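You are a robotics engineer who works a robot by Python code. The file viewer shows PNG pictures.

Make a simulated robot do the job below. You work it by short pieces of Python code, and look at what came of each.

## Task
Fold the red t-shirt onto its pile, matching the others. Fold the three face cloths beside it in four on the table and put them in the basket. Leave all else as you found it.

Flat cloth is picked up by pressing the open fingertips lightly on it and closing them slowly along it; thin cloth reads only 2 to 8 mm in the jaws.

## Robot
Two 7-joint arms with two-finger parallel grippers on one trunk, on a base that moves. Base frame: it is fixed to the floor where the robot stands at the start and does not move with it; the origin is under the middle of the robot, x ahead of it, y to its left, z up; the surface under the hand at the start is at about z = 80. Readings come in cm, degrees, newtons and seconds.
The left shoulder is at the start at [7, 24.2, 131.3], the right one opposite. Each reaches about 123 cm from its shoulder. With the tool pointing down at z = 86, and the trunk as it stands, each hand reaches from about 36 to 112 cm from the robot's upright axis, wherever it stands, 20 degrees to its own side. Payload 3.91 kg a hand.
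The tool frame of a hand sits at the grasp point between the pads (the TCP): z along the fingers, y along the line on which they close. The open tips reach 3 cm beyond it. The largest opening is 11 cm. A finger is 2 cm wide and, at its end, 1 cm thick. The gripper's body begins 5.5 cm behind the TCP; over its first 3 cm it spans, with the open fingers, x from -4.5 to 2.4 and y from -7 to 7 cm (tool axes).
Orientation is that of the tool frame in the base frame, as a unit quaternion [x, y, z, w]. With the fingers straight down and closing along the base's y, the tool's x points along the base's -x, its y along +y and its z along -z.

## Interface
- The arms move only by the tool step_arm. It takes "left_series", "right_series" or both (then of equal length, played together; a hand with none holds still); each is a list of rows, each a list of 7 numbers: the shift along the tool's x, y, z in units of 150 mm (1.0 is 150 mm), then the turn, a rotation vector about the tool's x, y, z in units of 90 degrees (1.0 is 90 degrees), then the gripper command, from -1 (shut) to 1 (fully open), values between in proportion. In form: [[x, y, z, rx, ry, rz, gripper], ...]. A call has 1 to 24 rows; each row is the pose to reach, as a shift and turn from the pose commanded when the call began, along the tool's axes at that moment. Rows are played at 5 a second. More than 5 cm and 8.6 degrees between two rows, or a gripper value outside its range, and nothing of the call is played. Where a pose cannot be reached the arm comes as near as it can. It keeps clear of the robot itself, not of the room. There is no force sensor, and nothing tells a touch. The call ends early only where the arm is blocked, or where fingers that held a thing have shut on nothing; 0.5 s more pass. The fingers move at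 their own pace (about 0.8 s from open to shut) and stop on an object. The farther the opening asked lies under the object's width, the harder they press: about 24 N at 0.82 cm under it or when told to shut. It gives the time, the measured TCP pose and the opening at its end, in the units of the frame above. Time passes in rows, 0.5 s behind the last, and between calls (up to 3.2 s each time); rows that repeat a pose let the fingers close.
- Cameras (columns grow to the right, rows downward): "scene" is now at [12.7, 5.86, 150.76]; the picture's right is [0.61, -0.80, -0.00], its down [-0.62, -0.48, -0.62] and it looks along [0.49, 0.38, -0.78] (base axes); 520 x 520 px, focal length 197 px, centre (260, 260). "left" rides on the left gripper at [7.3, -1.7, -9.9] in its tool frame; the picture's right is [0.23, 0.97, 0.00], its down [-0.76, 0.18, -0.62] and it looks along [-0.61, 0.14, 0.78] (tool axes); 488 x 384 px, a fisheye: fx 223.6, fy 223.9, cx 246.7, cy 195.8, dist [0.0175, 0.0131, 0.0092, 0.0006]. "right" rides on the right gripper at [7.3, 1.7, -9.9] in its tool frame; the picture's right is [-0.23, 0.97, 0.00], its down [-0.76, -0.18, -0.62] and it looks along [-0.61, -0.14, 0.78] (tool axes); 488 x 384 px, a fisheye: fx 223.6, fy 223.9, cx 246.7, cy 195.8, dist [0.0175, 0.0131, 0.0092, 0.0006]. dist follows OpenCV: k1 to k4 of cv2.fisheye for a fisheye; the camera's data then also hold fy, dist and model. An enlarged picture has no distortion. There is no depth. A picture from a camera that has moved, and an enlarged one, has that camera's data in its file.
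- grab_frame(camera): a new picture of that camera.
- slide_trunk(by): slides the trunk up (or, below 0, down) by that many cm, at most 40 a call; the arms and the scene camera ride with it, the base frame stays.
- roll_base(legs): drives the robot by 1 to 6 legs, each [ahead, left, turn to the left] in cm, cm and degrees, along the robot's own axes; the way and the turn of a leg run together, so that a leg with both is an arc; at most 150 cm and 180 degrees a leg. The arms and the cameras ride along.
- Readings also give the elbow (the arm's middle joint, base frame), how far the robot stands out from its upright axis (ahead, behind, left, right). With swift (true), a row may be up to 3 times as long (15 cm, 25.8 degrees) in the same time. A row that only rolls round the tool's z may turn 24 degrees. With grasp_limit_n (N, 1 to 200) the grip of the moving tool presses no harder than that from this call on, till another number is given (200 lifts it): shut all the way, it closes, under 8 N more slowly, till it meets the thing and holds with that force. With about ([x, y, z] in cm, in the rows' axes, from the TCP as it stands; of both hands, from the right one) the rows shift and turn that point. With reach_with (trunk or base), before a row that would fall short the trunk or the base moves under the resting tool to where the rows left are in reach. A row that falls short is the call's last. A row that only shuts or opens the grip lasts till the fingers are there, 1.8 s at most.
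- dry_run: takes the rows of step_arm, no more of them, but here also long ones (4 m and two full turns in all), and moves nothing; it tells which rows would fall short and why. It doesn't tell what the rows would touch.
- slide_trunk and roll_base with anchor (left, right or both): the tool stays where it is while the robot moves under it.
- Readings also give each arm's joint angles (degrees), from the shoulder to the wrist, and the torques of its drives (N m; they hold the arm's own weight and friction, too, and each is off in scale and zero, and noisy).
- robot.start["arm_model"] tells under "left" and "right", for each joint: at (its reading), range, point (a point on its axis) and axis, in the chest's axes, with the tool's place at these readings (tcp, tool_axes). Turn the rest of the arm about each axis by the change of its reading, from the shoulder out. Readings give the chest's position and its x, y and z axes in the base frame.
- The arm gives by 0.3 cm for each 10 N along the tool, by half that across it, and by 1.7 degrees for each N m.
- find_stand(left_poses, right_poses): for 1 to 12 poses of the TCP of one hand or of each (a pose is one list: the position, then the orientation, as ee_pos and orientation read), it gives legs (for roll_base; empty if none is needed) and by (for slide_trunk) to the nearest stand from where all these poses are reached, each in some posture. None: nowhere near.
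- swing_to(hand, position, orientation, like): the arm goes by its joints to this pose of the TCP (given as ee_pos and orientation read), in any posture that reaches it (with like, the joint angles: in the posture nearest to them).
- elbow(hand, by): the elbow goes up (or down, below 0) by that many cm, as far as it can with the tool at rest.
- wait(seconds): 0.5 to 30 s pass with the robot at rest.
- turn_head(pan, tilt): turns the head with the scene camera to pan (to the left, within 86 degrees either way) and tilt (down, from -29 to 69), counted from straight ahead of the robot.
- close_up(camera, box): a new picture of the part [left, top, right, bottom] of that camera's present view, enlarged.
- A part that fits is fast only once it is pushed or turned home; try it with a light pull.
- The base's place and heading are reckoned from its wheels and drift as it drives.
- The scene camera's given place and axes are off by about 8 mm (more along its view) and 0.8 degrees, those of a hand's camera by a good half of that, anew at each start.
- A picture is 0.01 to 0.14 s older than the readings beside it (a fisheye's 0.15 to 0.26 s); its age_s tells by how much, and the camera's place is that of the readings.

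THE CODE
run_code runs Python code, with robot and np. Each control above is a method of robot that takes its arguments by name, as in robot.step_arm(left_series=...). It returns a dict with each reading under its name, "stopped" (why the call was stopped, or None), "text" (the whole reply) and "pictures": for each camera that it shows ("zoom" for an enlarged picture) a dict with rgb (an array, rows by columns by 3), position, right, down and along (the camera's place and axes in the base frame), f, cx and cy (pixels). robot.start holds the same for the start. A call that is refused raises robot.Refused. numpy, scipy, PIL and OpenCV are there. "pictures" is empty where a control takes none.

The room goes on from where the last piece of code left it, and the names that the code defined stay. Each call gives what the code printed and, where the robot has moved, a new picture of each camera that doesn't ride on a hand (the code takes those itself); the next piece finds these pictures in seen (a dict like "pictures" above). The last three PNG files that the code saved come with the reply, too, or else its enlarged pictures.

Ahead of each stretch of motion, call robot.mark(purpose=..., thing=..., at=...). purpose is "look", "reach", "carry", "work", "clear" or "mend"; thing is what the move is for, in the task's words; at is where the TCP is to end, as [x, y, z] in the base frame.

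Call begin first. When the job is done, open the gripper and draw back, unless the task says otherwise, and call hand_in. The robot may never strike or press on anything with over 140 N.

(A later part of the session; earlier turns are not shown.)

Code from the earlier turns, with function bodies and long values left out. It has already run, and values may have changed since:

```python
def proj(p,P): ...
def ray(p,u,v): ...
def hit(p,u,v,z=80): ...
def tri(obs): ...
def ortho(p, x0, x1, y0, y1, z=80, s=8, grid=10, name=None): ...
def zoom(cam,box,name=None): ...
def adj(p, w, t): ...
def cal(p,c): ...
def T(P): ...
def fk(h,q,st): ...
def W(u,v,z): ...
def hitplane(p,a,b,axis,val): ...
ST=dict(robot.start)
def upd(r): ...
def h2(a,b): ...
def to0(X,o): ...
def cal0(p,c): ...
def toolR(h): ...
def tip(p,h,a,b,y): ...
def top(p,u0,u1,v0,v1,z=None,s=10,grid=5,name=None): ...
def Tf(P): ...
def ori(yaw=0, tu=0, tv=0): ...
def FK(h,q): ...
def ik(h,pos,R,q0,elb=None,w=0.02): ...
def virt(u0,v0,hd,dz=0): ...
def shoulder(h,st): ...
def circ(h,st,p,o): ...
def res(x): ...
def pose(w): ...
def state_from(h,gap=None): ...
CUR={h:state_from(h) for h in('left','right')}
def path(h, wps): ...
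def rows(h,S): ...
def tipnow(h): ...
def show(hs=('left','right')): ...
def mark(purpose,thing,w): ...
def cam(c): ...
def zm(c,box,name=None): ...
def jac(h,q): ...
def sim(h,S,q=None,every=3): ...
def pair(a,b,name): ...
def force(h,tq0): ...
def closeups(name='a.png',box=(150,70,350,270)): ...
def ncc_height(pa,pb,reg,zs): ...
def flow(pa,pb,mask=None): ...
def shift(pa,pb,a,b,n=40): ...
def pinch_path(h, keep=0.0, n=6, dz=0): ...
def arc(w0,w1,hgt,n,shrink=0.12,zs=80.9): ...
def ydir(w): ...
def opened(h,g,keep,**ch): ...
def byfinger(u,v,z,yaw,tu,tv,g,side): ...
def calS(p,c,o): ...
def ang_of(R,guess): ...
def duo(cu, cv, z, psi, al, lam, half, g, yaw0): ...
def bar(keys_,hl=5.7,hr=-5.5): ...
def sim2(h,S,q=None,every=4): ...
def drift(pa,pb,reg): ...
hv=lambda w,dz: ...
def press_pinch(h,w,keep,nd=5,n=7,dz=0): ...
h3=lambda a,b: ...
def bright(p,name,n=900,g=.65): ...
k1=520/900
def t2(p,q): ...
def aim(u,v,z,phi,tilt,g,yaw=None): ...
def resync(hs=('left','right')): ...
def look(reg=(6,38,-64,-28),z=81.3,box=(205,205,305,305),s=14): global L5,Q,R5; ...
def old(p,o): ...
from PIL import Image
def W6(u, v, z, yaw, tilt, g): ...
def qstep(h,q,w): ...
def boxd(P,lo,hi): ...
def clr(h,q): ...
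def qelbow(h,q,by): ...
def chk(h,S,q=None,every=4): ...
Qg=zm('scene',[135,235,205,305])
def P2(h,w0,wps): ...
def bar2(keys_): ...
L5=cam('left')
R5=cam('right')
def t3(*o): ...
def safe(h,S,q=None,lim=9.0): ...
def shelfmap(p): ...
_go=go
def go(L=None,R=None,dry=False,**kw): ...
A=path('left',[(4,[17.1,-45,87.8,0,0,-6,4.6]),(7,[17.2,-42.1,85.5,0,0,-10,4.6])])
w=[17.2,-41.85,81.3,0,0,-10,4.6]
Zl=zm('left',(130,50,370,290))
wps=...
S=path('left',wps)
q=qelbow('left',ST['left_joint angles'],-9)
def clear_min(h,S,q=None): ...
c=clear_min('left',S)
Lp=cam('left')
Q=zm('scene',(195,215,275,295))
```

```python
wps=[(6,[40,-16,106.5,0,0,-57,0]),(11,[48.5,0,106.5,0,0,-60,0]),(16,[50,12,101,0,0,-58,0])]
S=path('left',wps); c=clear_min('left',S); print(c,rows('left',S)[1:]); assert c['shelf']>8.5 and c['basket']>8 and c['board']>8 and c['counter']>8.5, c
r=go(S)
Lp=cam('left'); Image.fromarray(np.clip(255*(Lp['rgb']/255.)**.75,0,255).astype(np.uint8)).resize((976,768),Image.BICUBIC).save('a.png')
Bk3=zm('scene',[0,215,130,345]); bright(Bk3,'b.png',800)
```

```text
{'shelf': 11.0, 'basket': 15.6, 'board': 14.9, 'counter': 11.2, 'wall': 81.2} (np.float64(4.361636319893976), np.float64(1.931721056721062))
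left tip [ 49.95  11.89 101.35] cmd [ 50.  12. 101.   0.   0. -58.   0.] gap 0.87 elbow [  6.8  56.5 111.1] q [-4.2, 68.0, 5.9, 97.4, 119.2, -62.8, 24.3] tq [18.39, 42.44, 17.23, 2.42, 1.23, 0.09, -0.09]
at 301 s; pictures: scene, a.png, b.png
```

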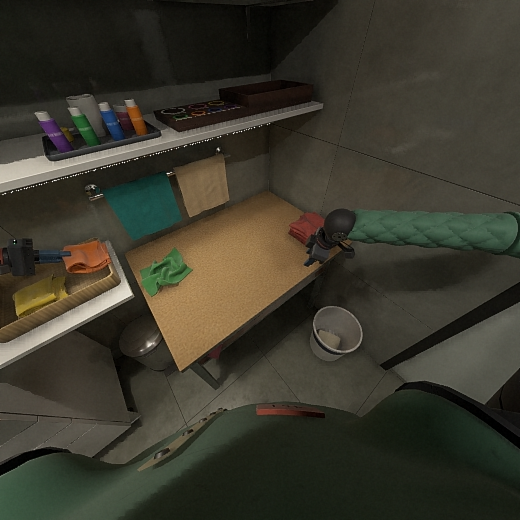

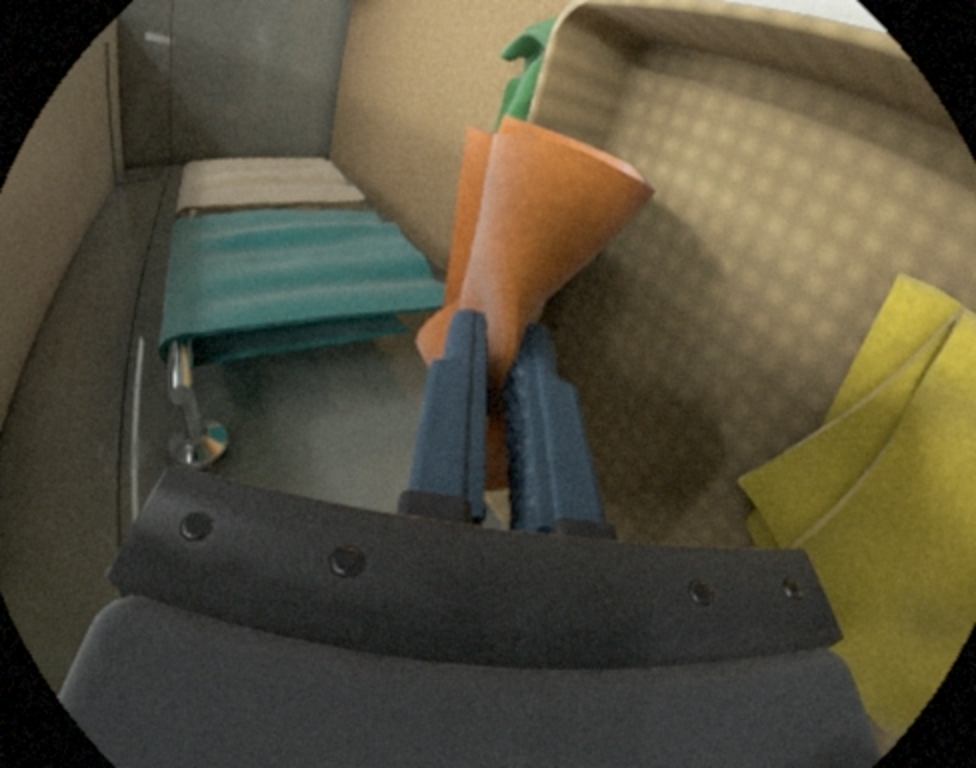

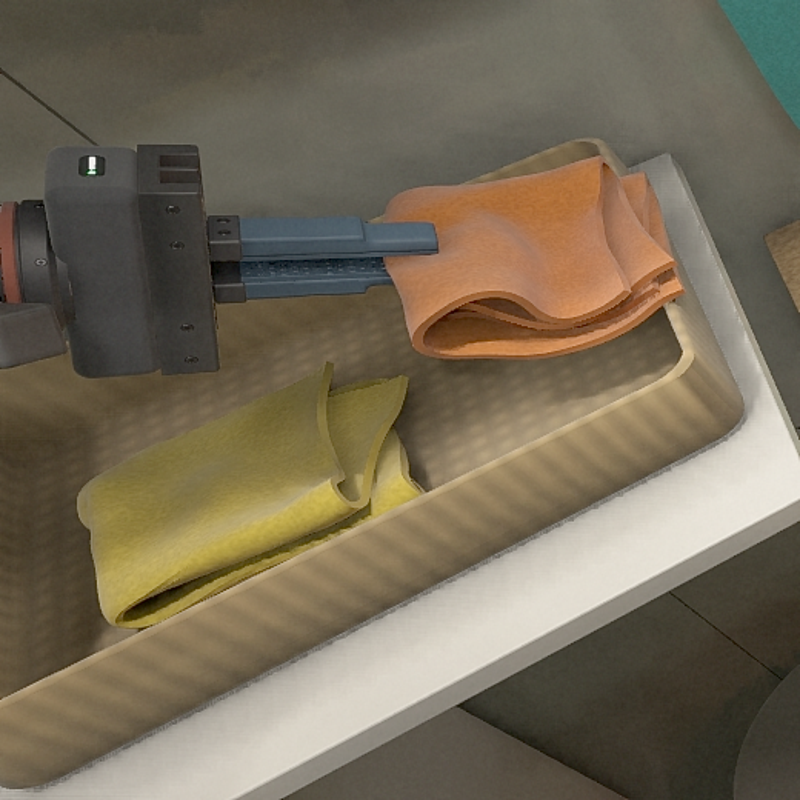

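```python
wps=[(4,[50,14.6,96.6,0,0,-47,0]),(10,[50,15.5,93.0,0,0,-22,0])]
S=path('left',wps); c=clear_min('left',S); print(c); assert c['shelf']>8.5
r=go(S)
Lp=cam('left'); Image.fromarray(np.clip(255*(Lp['rgb']/255.)**.75,0,255).astype(np.uint8)).resize((976,768),Image.BICUBIC).save('a.png')
Bk3=zm('scene',[0,215,130,345]); bright(Bk3,'b.png',800)
```

```text
{'shelf': 14.9, 'basket': 15.0, 'board': 21.7, 'counter': 21.4, 'wall': 109.2}
left tip [50.02 15.36 93.42] cmd [ 50.   15.5  93.    0.    0.  -22.    0. ] gap 0.83 elbow [ 11.2  55.8 117. ] q [10.7, 74.9, -16.3, 99.3, 90.7, -72.2, 41.3] tq [20.31, 41.88, 16.61, 0.04, 0.55, -0.31, -0.16]
at 304 s; pictures: scene, a.png, b.png
```

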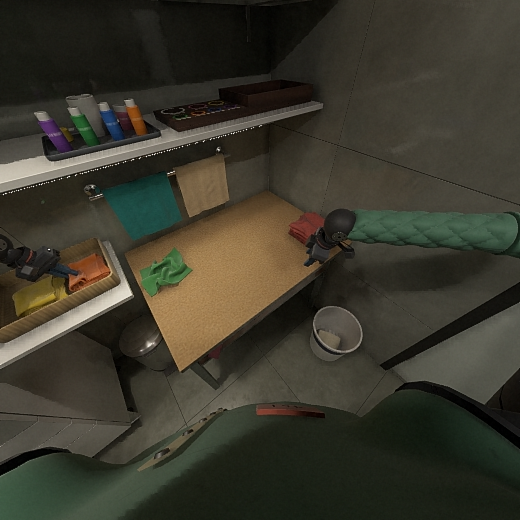

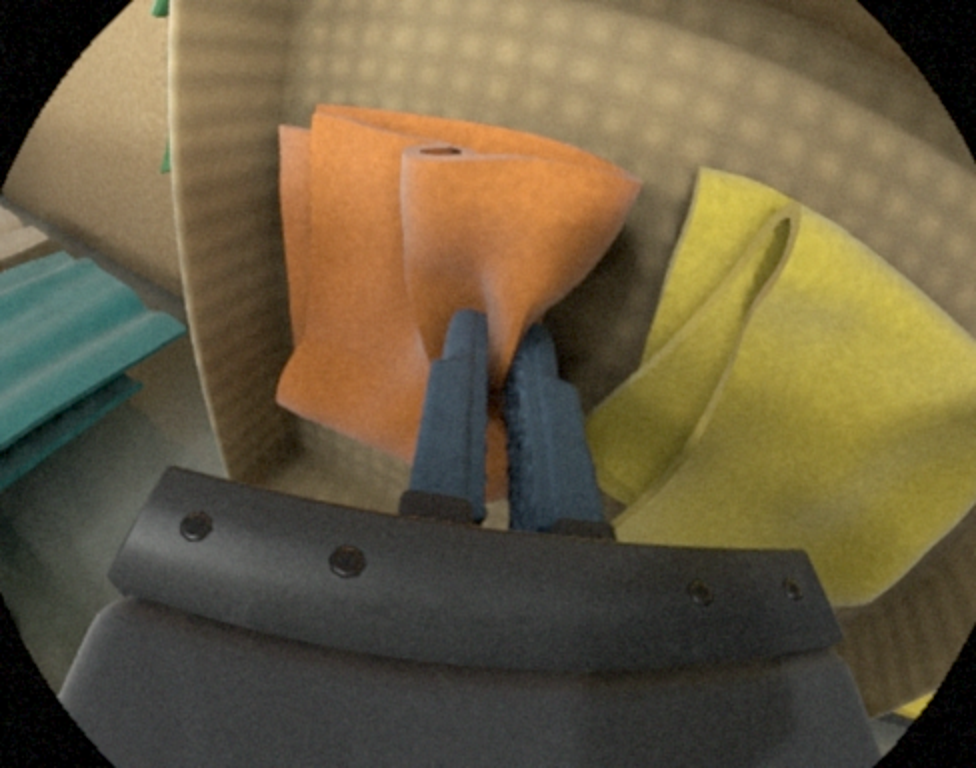

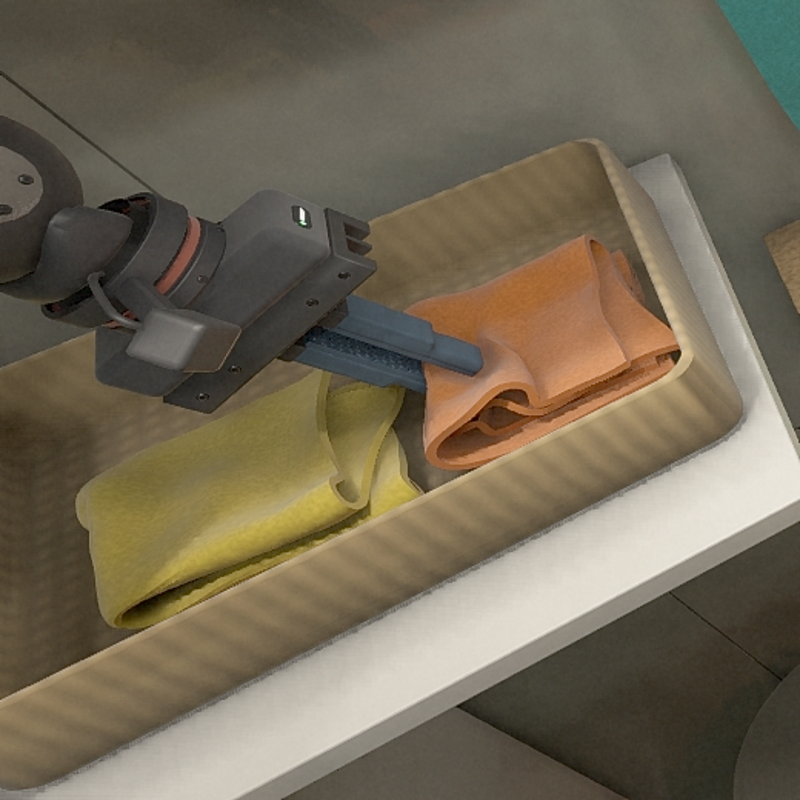

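```python
mark('clear','orange face cloth',[49,16,101,0,0,-20,4.2])
S=path('left',[(3,[50,16.2,93.2,0,0,-21,3.4]),(7,[50,17.4,96.5,0,0,-19,3.6]),(10,[49,16.5,101,0,0,-20,4.2])])
c=clear_min('left',S); print(c); assert c['shelf']>7.5
r=go(S)
Lp=cam('left'); Image.fromarray(np.clip(255*(Lp['rgb']/255.)**.75,0,255).astype(np.uint8)).resize((976,768),Image.BICUBIC).save('a.png')
Bk3=zm('scene',[50,235,125,310]); bright(Bk3,'b.png',800)
Image.fromarray(np.hstack([top(Lp,36,66,0,36,z=92.3,s=18,grid=2),top(Bk3,36,66,0,36,z=92.3,s=18,grid=2)])).save('c.png')
```

```text
{'shelf': 7.9, 'basket': 16.7, 'board': 23.4, 'counter': 24.8, 'wall': 109.2}
left tip [ 48.99  16.33 101.4 ] cmd [ 49.   16.5 101.    0.    0.  -20.    4.2] gap 4.27 elbow [ 11.1  57.4 122.6] q [11.4, 80.8, -13.6, 103.3, 94.5, -75.5, 44.4] tq [20.48, 42.13, 17.83, -1.12, 0.76, 0.03, -0.08]
at 306 s; pictures: scene, a.png, b.png, c.png
```

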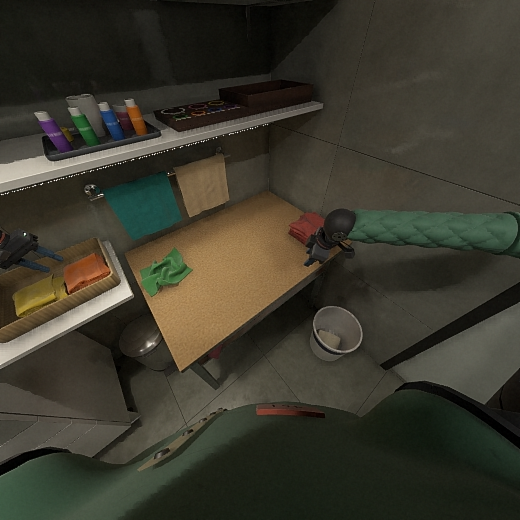

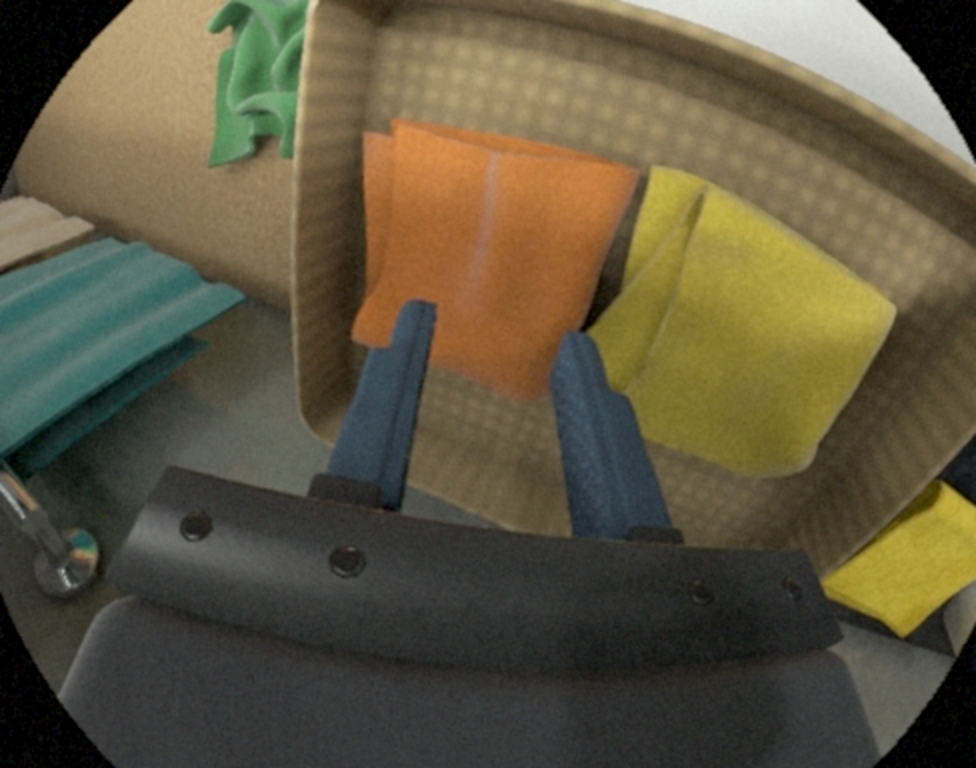

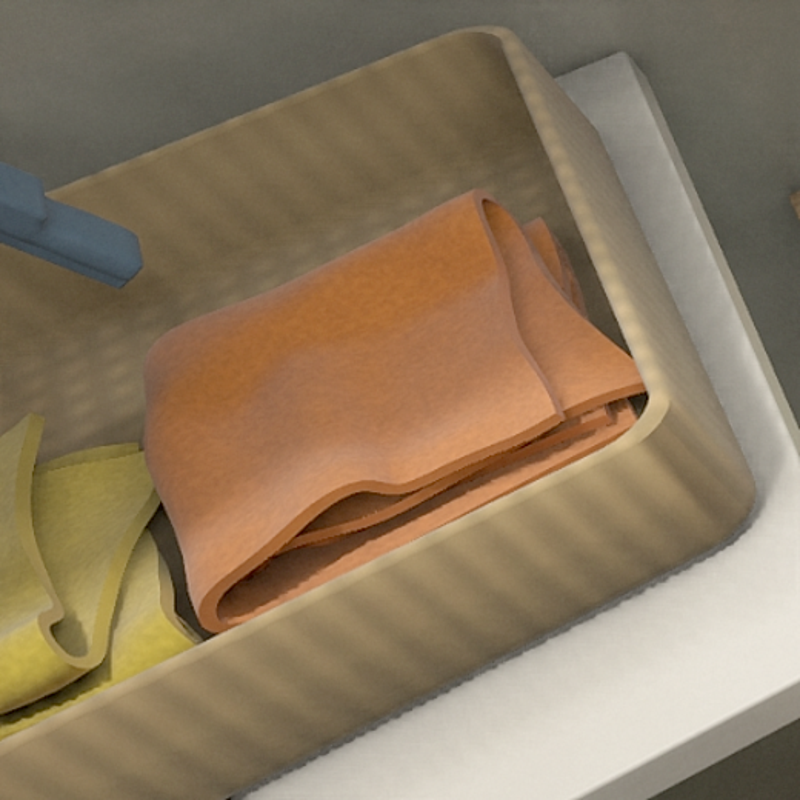

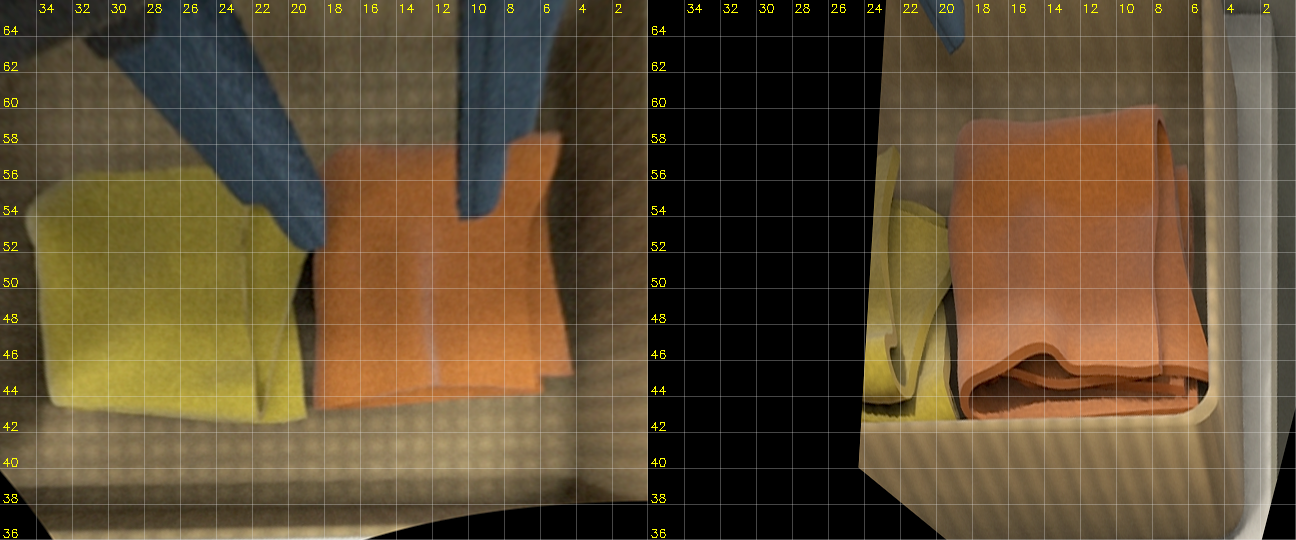

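```python
hovL=[51.3,-18.6,87,-165,8,-3,4.2]; hovR=[35.7,-18.8,87,19,10,3,4.2]
SL=path('left',[(6,[47.5,1,100.5,-41,4,-24,4.2]),(12,[48,-12,95,-84,8,-15,4.2]),(18,[50.3,-17.5,90,-127,9,-7,4.2]),(24,hovL)])
SR=path('right',[(4,CUR['right']),(15,[25,-31,93,24,14,3,4.2]),(24,hovR)])
print(rows('left',SL)[1:],rows('right',SR)[1:])
for by in(-7,-10,-13):
    q=qelbow('left',ST['left_joint angles'],by); print(by); qL=chk('left',SL,q,every=6)
qR=chk('right',SR,every=8)
```

```text
(np.float64(2.7364794543703495), np.float64(7.738818979038418)) (np.float64(4.374324134293623), np.float64(1.6423862379800644))
-7
   left 6 [ 22.  62. -16. 108.  78. -84.  15.] err 0.0 elb [ 14.5  47.7 108.3] wr [ 45.1  10.  120.5]
   left 12 [ 37.  51. -35. 103.  61. -88. -20.] err 0.0 elb [ 20.2  36.8 104.9] wr [ 44.4  -5.7 115.8]
   left 18 [ 47.  46. -48.  94.  56. -88. -61.] err 0.0 elb [ 23.8  30.1 106. ] wr [ 46.9 -13.9 111.5]
   left 24 [ 52.  44. -56.  88.  58. -87. -99.] err 0.0 elb [ 25.5  27.5 107.8] wr [ 48.8 -16.8 108.9]
  clearance (axis to thing, row): {'shelf': (8.3, 1), 'basket': (11.3, 21), 'board': (16.6, 15), 'counter': (14.6, 11), 'wall': (78.2, 24)}
-10
   left 6 [ 21.  60. -13. 108.  76. -86.  14.] err 0.0 elb [ 14.2  47.  106.8] wr [ 45.1  10.  120.5]
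   left 12 [ 36.  50. -33. 103.  61. -89. -20.] err 0.0 elb [ 19.9  36.4 104.1] wr [ 44.4  -5.7 115.8]
   left 18 [ 46.  45. -47.  94.  56. -89. -62.] err 0.0 elb [ 23.5  29.9 105.5] wr [ 46.9 -13.9 111.5]
   left 24 [ 51.  44. -55.  88.  57. -88. -99.] err 0.0 elb [ 25.3  27.4 107.3] wr [ 48.8 -16.8 108.9]
  clearance (axis to thing, row): {'shelf': (8.3, 1), 'basket': (11.0, 22), 'board': (16.1, 16), 'counter': (13.8, 11), 'wall': (78.2, 24)}
-13
   left 6 [ 21.  58. -11. 108.  75. -88.  14.] err 0.0 elb [ 13.9  46.  105.2] wr [ 45.1  10.  120.5]
   left 12 [ 35.  49. -31. 103.  60. -90. -21.] err 0.0 elb [ 19.6  36.  103.3] wr [ 44.4  -5.7 115.8]
   left 18 [ 45.  45. -46.  94.  55. -90. -62.] err 0.0 elb [ 23.3  29.7 104.9] wr [ 46.9 -13.9 111.5]
   left 24 [  50.   44.  -54.   88.   56.  -88. -100.] err 0.0 elb [ 25.1  27.3 106.8] wr [ 48.8 -16.8 108.9]
  clearance (axis to thing, row): {'shelf': (8.3, 1), 'basket': (10.8, 21), 'board': (15.7, 15), 'counter': (12.9, 10), 'wall': (78.2, 24)}
   right 8 [ 72.  57. -88. 128.  62. -71.  11.] err 0.0 elb [-42.  -80.3 120.8] wr [ -2.  -50.5 116.2]
   right 16 [ 72.  23. -87. 104.  64. -79.  28.] err 0.0 elb [-13.8 -67.4 115. ] wr [ 20.9 -31.3 113.8]
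   right 24 [ 69.   7. -89.  86.  64. -79.  30.] err 0.0 elb [ -4.4 -55.6 112. ] wr [ 31.3 -20.7 108.6]
  clearance (axis to thing, row): {'shelf': (19.1, 18), 'basket': (26.8, 24), 'board': (28.7, 24), 'counter': (63.3, 24), 'wall': (14.2, 6)}
at 306 s; pictures: none, as the robot has not moved
```

```python
mark('reach','green face cloth',[51.3,-18.6,80.7,-165,8,0,4.2])
upd(robot.elbow(hand='left',by=-8)); show(['left'])
c=clear_min('left',SL); print(c); assert c['shelf']>7.5 and c['basket']>9
r=go(SL,SR)
look(reg=(28,60,-28,0),z=81.3,box=(135,235,205,305),s=16)
```

```text
left tip [ 48.96  16.33 101.39] cmd [ 49.   16.5 101.    0.    0.  -20.    4.2] gap 4.27 elbow [ 10.2  55.5 114.3] q [6.3, 71.2, -0.3, 103.3, 87.1, -85.7, 44.5] tq [21.86, 43.06, 16.9, 1.28, 0.68, -0.05, -0.07]
{'shelf': 8.3, 'basket': 11.2, 'board': 16.4, 'counter': 14.3, 'wall': 78.2}
left tip [ 51.24 -18.62  87.22] cmd [  51.3  -18.6   87.  -165.     8.    -3.     4.2] gap 4.27 elbow [ 25.8  27.9 107.6] q [51.8, 44.4, -57.1, 90.7, 57.0, -88.2, -96.7] tq [42.02, 13.45, 15.83, 3.56, 0.23, -0.29, -0.1]
right tip [ 35.59 -19.01  86.82] cmd [ 35.7 -18.8  87.   19.   10.    3.    4.2] gap 4.28 elbow [ -4.4 -55.4 111.6] q [68.6, 6.9, -88.3, 87.4, 62.2, -79.2, 31.2] tq [53.8, -2.49, 15.84, 4.73, 0.52, 0.65, 0.19]
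at 313 s; pictures: scene, a.png, b.png, c.png
```

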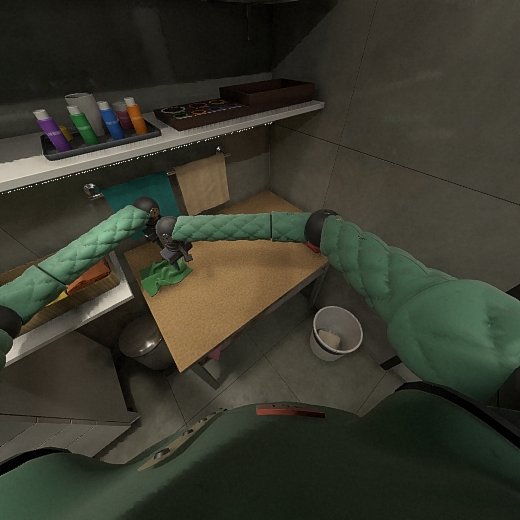

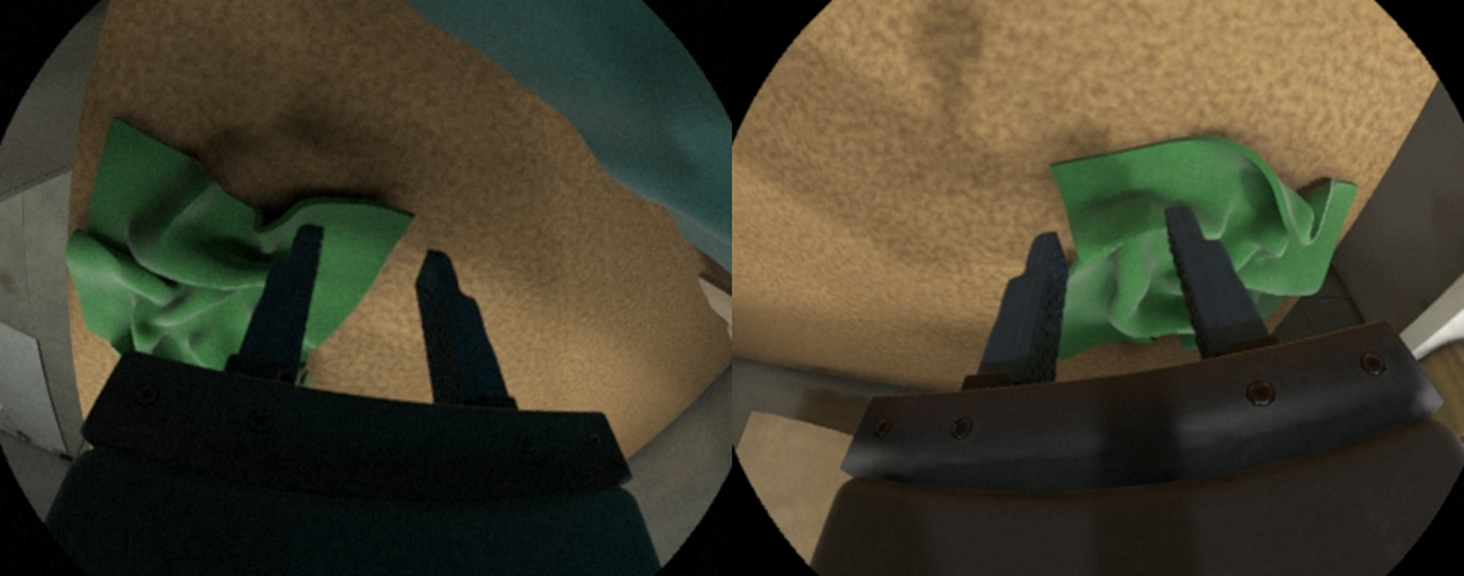

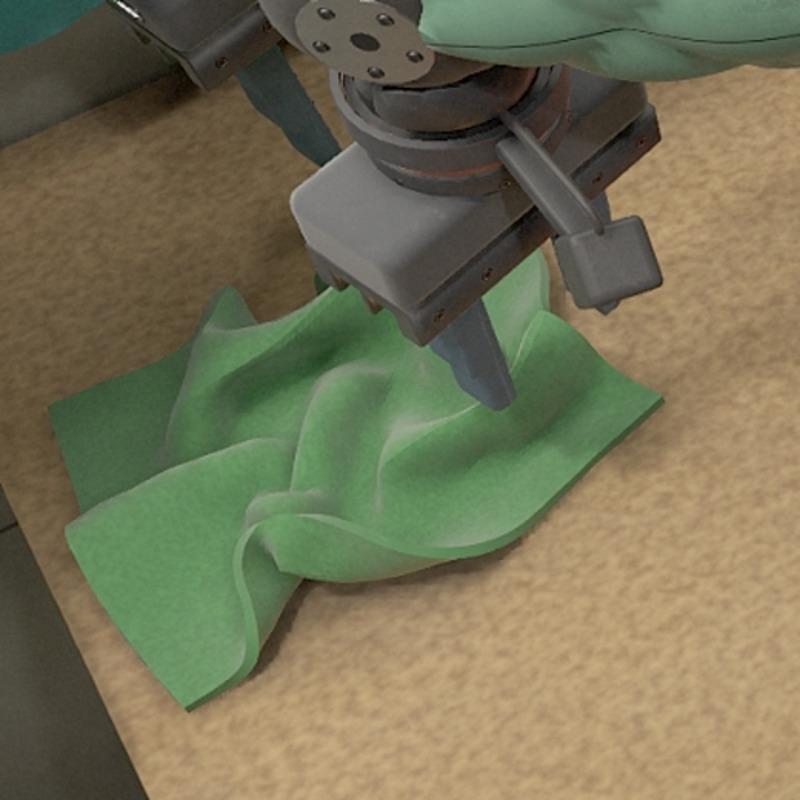

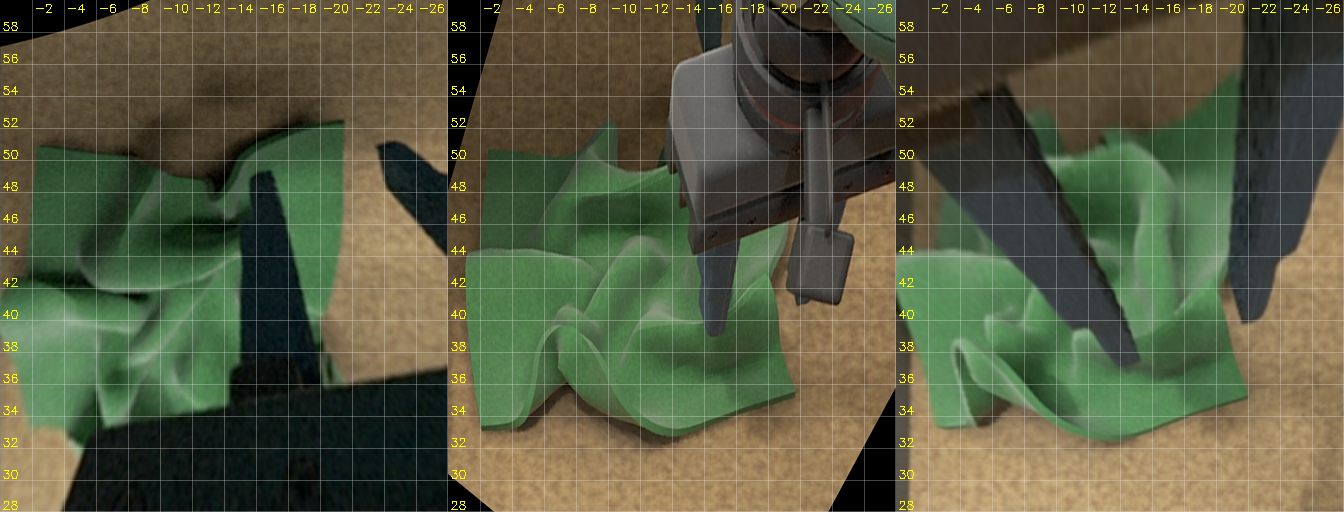

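```python
X,e=tri([(L5,413/1.5,214/1.5),(Qg,515*k1,155*k1)]); print('g3',T(X),e)
X,e=tri([(R5,(1052-732)/1.5,166/1.5),(Qg,752*k1,447*k1)]); print('g1',T(X),e)
X,e=tri([(L5,113/1.5,119/1.5),(Qg,67*k1,458*k1)]); print('g4',T(X),e)
Zl=zm('left',(160,90,310,240)); bright(Zl,'a.png',800,g=.5); Zr=zm('right',(190,60,340,210)); bright(Zr,'b.png',800)
Image.fromarray(np.hstack([top(Zl,44,58,-24,-10,z=82.0,s=40,grid=1),top(Qg,44,58,-24,-10,z=82.0,s=40,grid=1)])).save('c.png')
```

```text
g3 [ 52.8 -20.8  83. ] [array([0.5, 0.2]), array([-0.6,  0.4])]
g1 [ 35.2 -21.8  81.4] [array([1.2, 0.3]), array([ 1.5, -0.6])]
g4 [50.7 -2.5 81.2] [array([0.8, 0.5]), array([-1.9, -0. ])]
at 313 s; pictures: a.png, b.png, c.png
```

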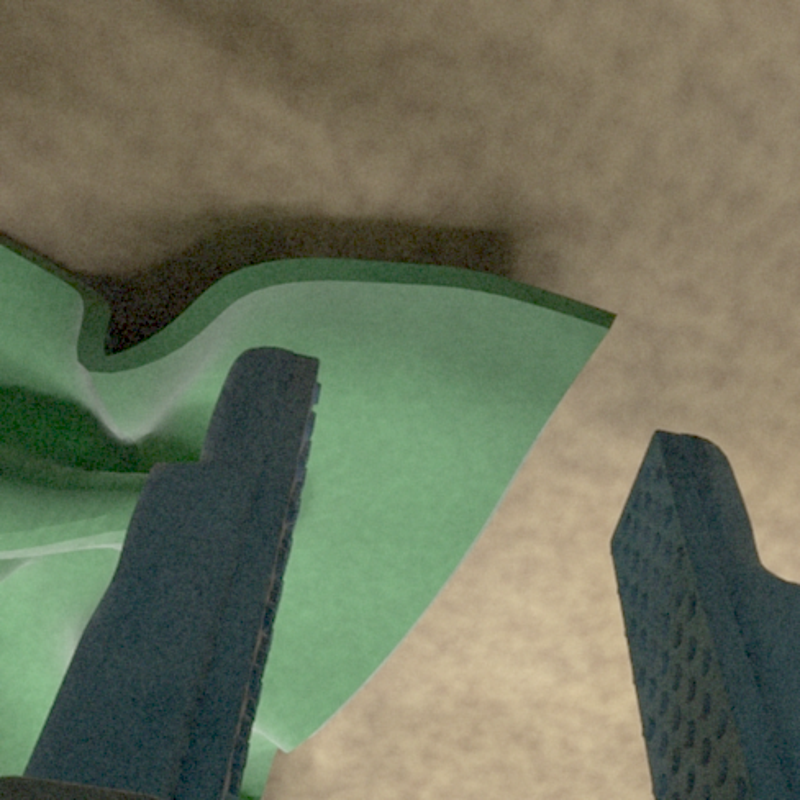

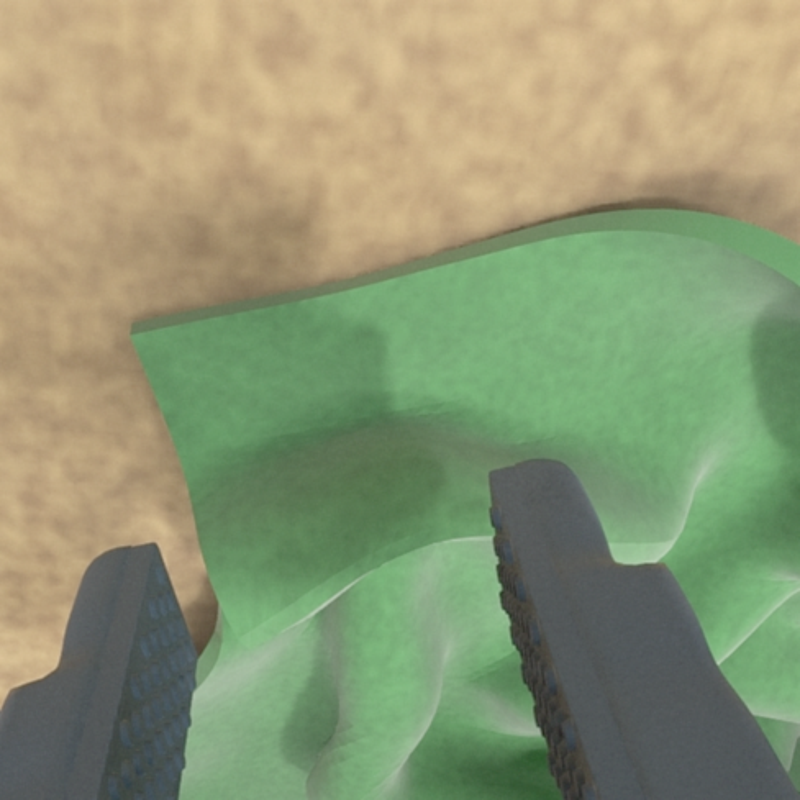

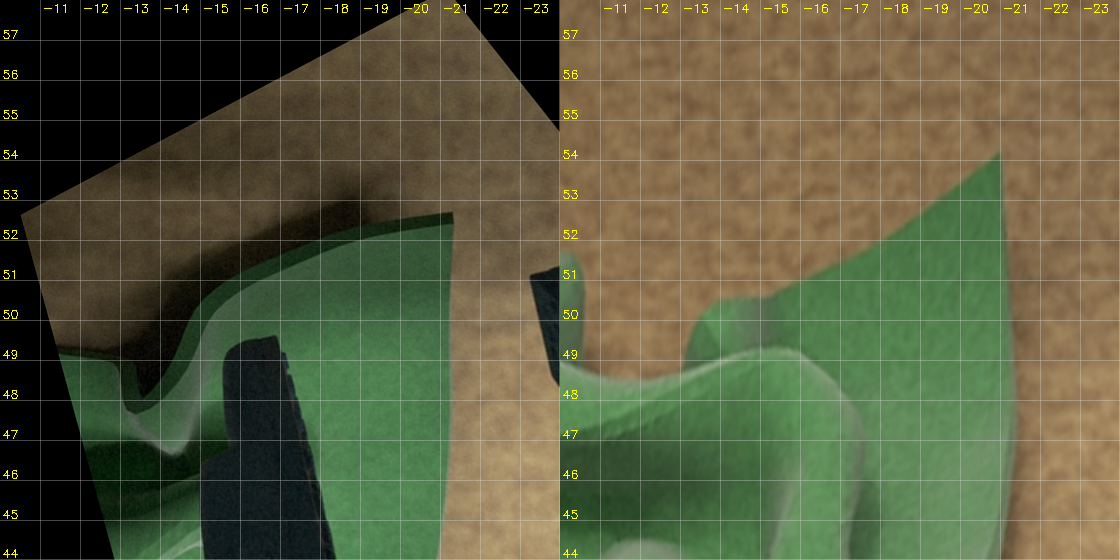

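```python
wL=[50.6,-18.45,80.75,-166,6.8,1.7,4.3]; wR=[35.68,-18.65,80.95,19,7.6,2.6,4.3]
r=go(press_pinch('left',wL,-1),press_pinch('right',wR,+1))
a,b=closeups()
```

```text
left tip [ 50.12 -16.68  81.11] cmd [  50.13  -16.56   80.75 -166.      6.8     1.7     0.  ] gap 0.88 elbow [ 24.9  28.1 105.9] q [49.4, 44.0, -59.7, 88.5, 54.7, -87.5, -97.8] tq [38.56, 15.53, 13.71, 2.89, 0.34, -0.81, -0.18]
right tip [ 34.98 -17.13  81.06] cmd [ 35.05 -16.81  80.95  19.     7.6    2.6    0.  ] gap 0.66 elbow [ -4.1 -52.9 108.9] q [65.6, 4.5, -90.6, 83.4, 60.9, -77.7, 30.8] tq [47.19, -5.22, 11.36, 5.53, 1.44, 0.75, 0.26]
at 316 s; pictures: scene, a.png
```

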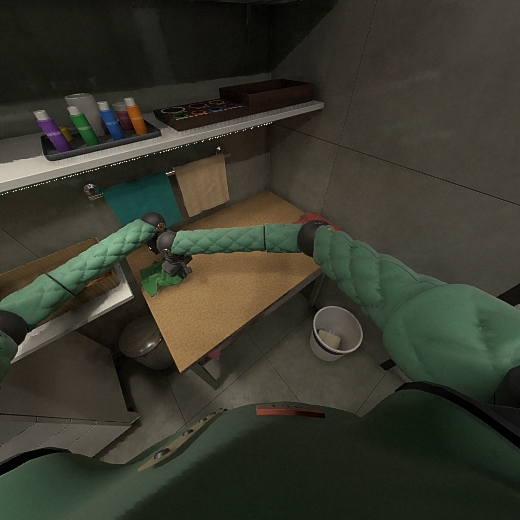

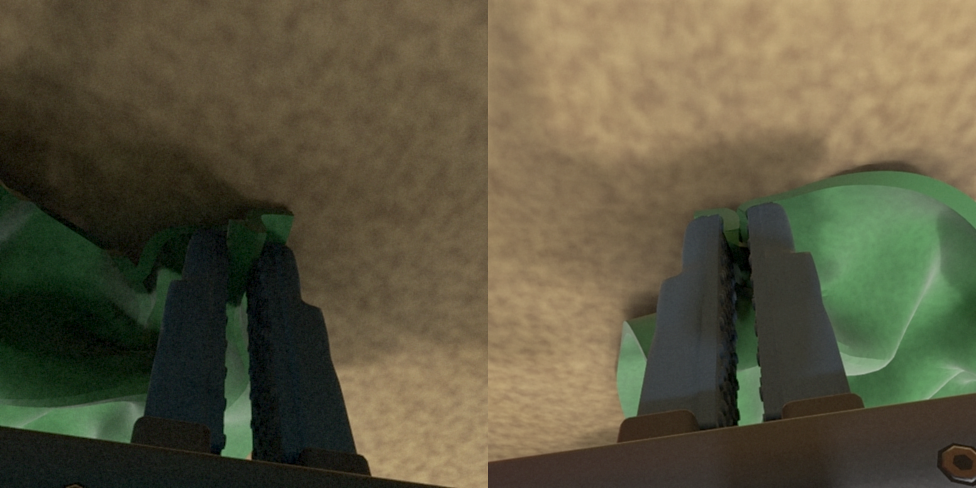

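```python
mark('work','green face cloth',[33,-29.3,84.5,-90,-25,0,0])
keys=[(0,[42.6,-16.7,80.85,0,0,-7,-8,7.54,14,19]),(5,[39.5,-20,88,10,0,-6,-6,9.3,4,6]),(11,[26,-29,97,48,0,0,0,10.3,0,0]),(18,[10,-39,104,88,-14,0,0,10.5,0,0])]
A,B=bar2(keys)
k=np.arange(1,19); A[:,5]+=np.interp(k,[0,6,11,18],[0,-10,-20,-22]); B[:,5]+=np.interp(k,[0,11,18],[0,8,12])
print(rows('left',A)[1:],rows('right',B)[1:])
qL=chk('left',A,every=3); qR=chk('right',B,every=6)
cL=clear_min('left',A); cR=clear_min('right',B); assert cL['shelf']>9 and cR['shelf']>9 and cL['basket']>8 and cR['wall']>12
r=go(A,B)
L5=cam('left'); R5=cam('right'); pair(L5,R5,'a.png'); Q=zm('scene',(190,220,310,340)); bright(Q,'b.png',800)
```

```text
(np.float64(3.6334539775227723), np.float64(7.492118762854869)) (np.float64(3.888834981638396), np.float64(6.628321719576175))
   left 3 [  50.   46.  -57.   90.   59.  -85. -102.] err 0.0 elb [ 25.2  29.2 107.2] wr [ 48.1 -15.3 107. ]
   left 6 [ 49.  47. -53.  95.  62. -86. -94.] err 0.0 elb [ 25.   30.6 107.7] wr [ 46.  -14.7 111.2]
   left 9 [ 45.  49. -48. 107.  67. -87. -70.] err 0.0 elb [ 23.4  33.2 106.7] wr [ 39.3 -13.5 115.3]
   left 12 [ 41.  49. -44. 119.  68. -88. -41.] err 0.0 elb [ 22.   33.8 104.8] wr [ 30.  -13.7 118.6]
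   left 15 [ 41.  43. -43. 126.  70. -95. -13.] err 0.0 elb [ 22.1  29.3 102.1] wr [ 21.9 -16.7 121.9]
   left 18 [ 40.  35. -43. 131.  74. -99.  14.] err 0.0 elb [20.9 22.8 98. ] wr [ 15.1 -19.8 123.7]
  clearance (axis to thing, row): {'shelf': (11.6, 13), 'basket': (8.2, 1), 'board': (11.9, 18), 'counter': (15.4, 13), 'wall': (75.2, 18)}
   right 6 [ 69.  15. -86.  96.  69. -83.  31.] err 0.0 elb [ -8.9 -61.8 111.9] wr [ 26.4 -26.3 111.3]
   right 12 [ 74.  34. -83. 109.  83. -87. -12.] err 0.0 elb [-21.6 -74.  118.4] wr [ 17.7 -43.1 119.9]
   right 18 [ 77.  43. -80. 107.  99. -99. -54.] err 0.0 elb [-29. -78. 122.] wr [ 15.4 -55.  124.6]
  clearance (axis to thing, row): {'shelf': (17.5, 9), 'basket': (23.0, 1), 'board': (24.0, 1), 'counter': (59.7, 1), 'wall': (17.0, 18)}
left tip [ 10.31 -28.69 104.2 ] cmd [ 10.37 -28.51 104.   -92.   -13.99 -21.51   0.  ] gap 0.92 elbow [20.7 21.5 97.4] q [40.3, 33.2, -42.8, 130.6, 72.3, -99.9, 14.2] tq [32.92, 8.47, 11.25, 2.83, 0.62, 0.24, -0.22]
right tip [  9.37 -49.72 103.83] cmd [  9.63 -49.49 104.    88.   -13.99  12.49   0.  ] gap 0.41 elbow [-30.1 -77.9 122.4] q [76.8, 44.7, -80.5, 110.2, 98.9, -97.7, -52.9] tq [48.25, 5.4, 16.0, 0.94, 1.0, 0.44, 0.18]
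at 323 s; pictures: scene, a.png, b.png
```

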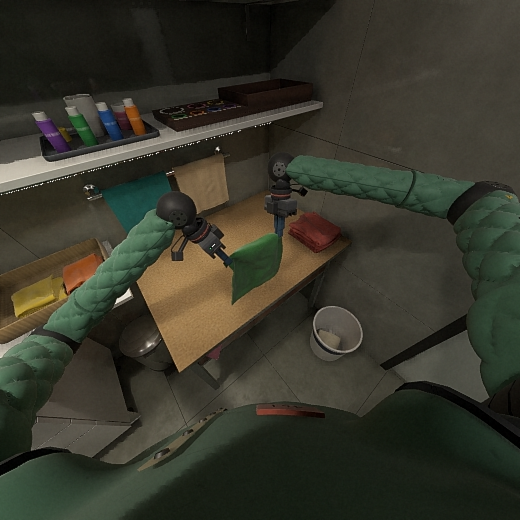

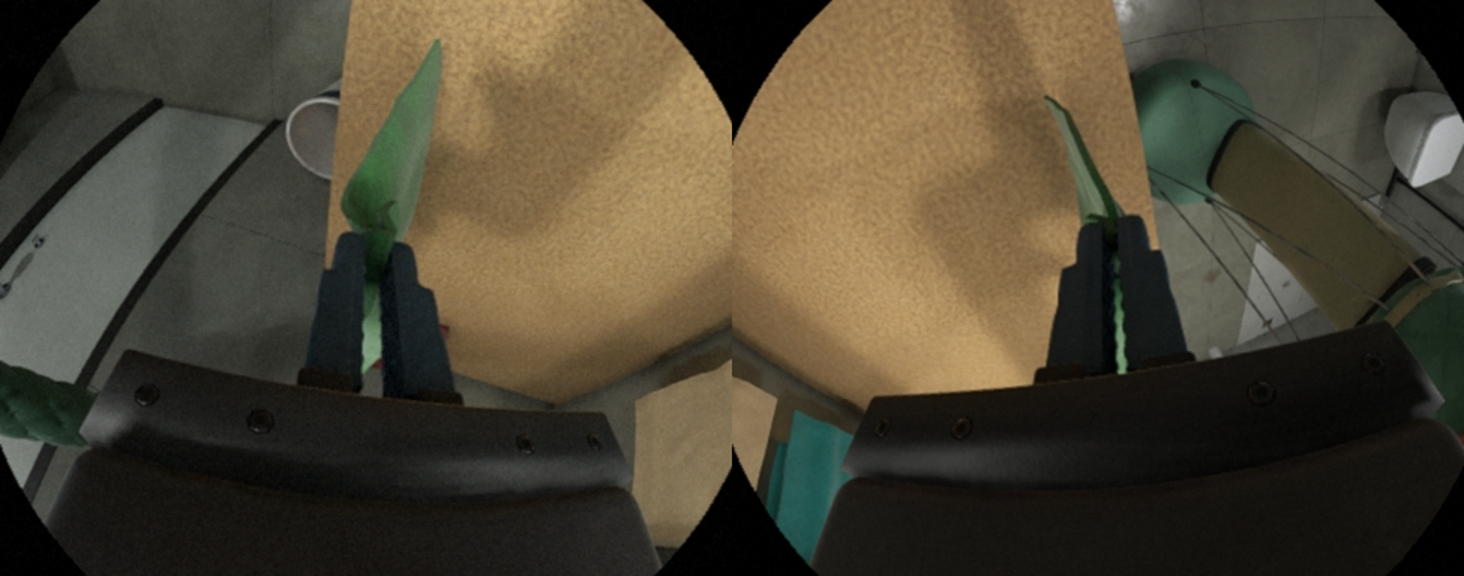

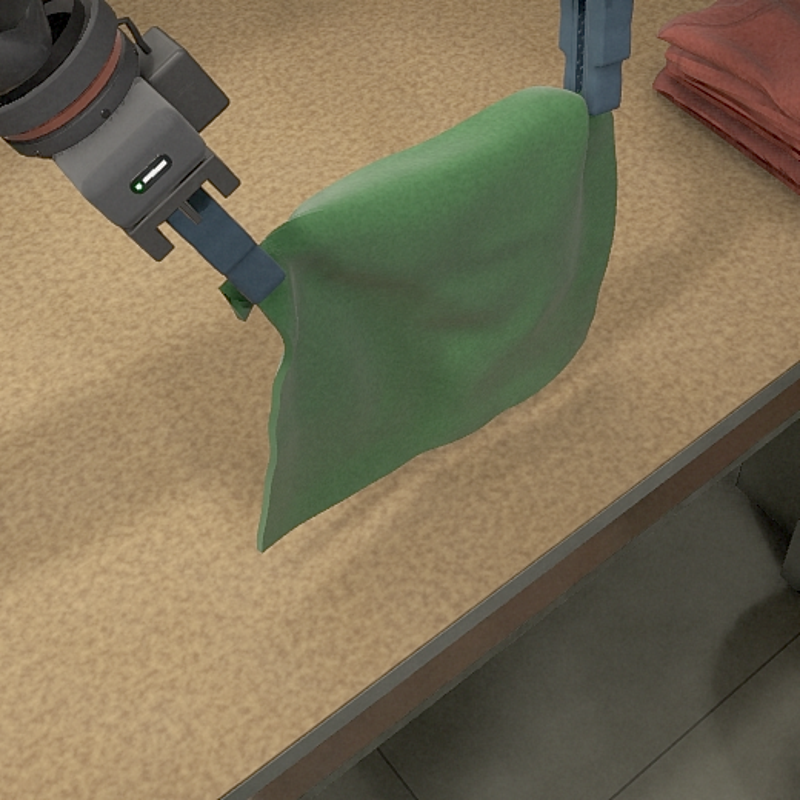

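```python
Zl=zm('left',(170,0,370,200)); bright(Zl,'a.png',700); Zr=zm('right',(150,20,350,220)); bright(Zr,'c.png',700); Q=zm('scene',(210,220,300,310)); bright(Q,'b.png',800)
```

```text
at 325 s; pictures: a.png, c.png, b.png
```

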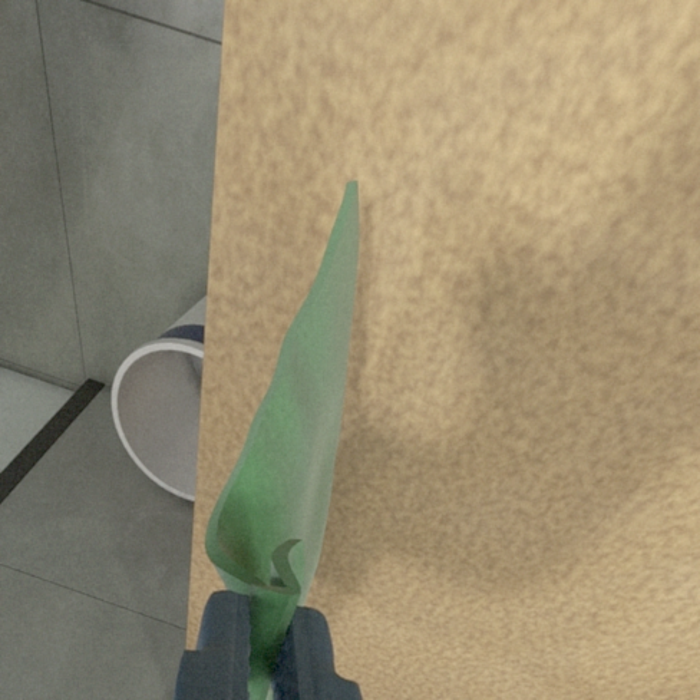

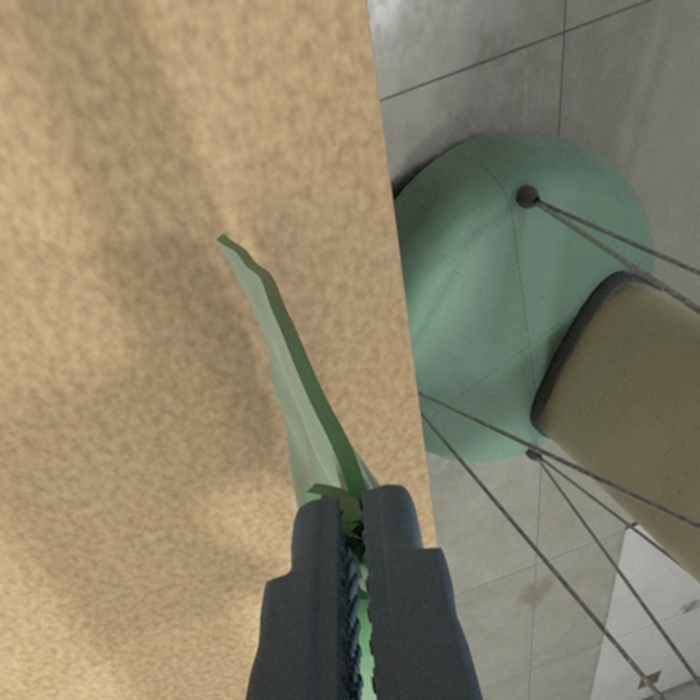

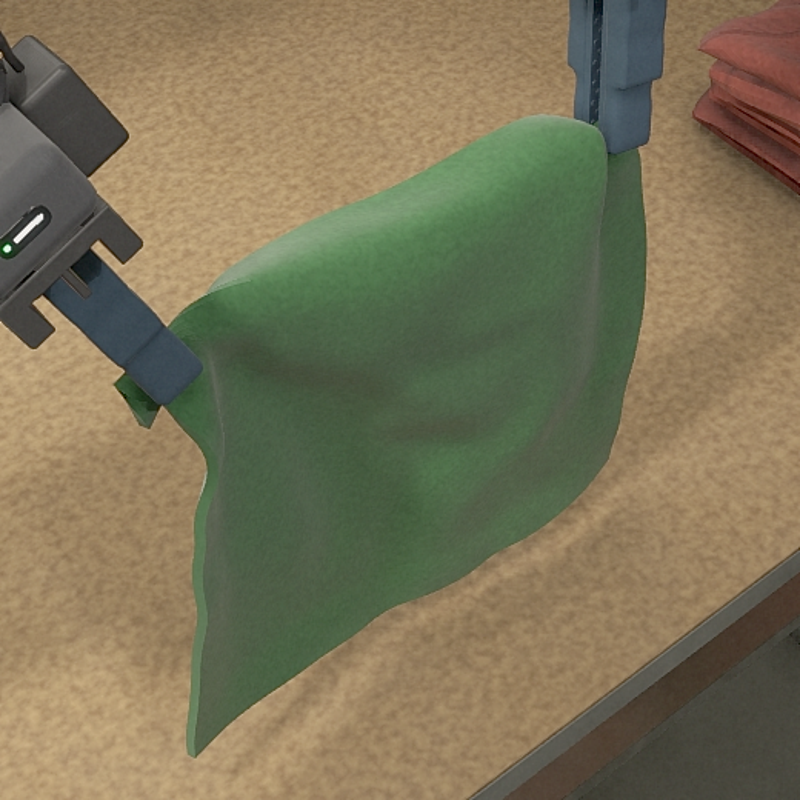

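```python
A=path('left',[(3,[16,-28.8,101,-91,-22,-18,0]),(6,[23,-29,96,-90,-28,-13,0]),(11,[32,-29.3,87,-90,-28,-5,0]),(14,[34,-29.3,84.5,-90,-25,-3,0])])
B=path('right',[(3,[15.5,-49.9,101,89,-22,10,0]),(6,[23,-50.2,96,90,-28,8,0]),(11,[32,-50.6,87,90,-28,3,0]),(14,[34,-50.6,84.5,90,-25,2,0])])
cL=clear_min('left',A); cR=clear_min('right',B); print(cL,cR); assert cL['shelf']>9 and cR['shelf']>9 and cL['basket']>7.3
r=go(A,B)
look(reg=(6,40,-56,-24),z=81.3,box=(185,225,295,335),s=14)
```

```text
{'shelf': 12.7, 'basket': 7.9, 'board': 10.7, 'counter': 18.3, 'wall': 67.6} {'shelf': 12.1, 'basket': 55.6, 'board': 55.4, 'counter': 93.1, 'wall': 17.7}
left tip [ 33.92 -29.34  84.61] cmd [ 34.  -29.3  84.5 -90.  -25.   -3.    0. ] gap 0.92 elbow [ 23.3  18.4 100.3] q [46.5, 32.0, -51.8, 87.6, 78.0, -101.9, -14.1] tq [43.52, 9.27, 13.51, 6.06, 0.88, -0.41, -0.17]
right tip [ 33.81 -50.79  84.44] cmd [ 34.  -50.6  84.5  90.  -25.    2.    0. ] gap 0.39 elbow [ -5.4 -60.5 119. ] q [77.4, 12.0, -98.6, 57.4, 93.5, -97.1, -74.8] tq [63.91, 1.27, 12.6, -0.66, 0.74, -0.04, 0.25]
at 329 s; pictures: scene, a.png, b.png, c.png
```

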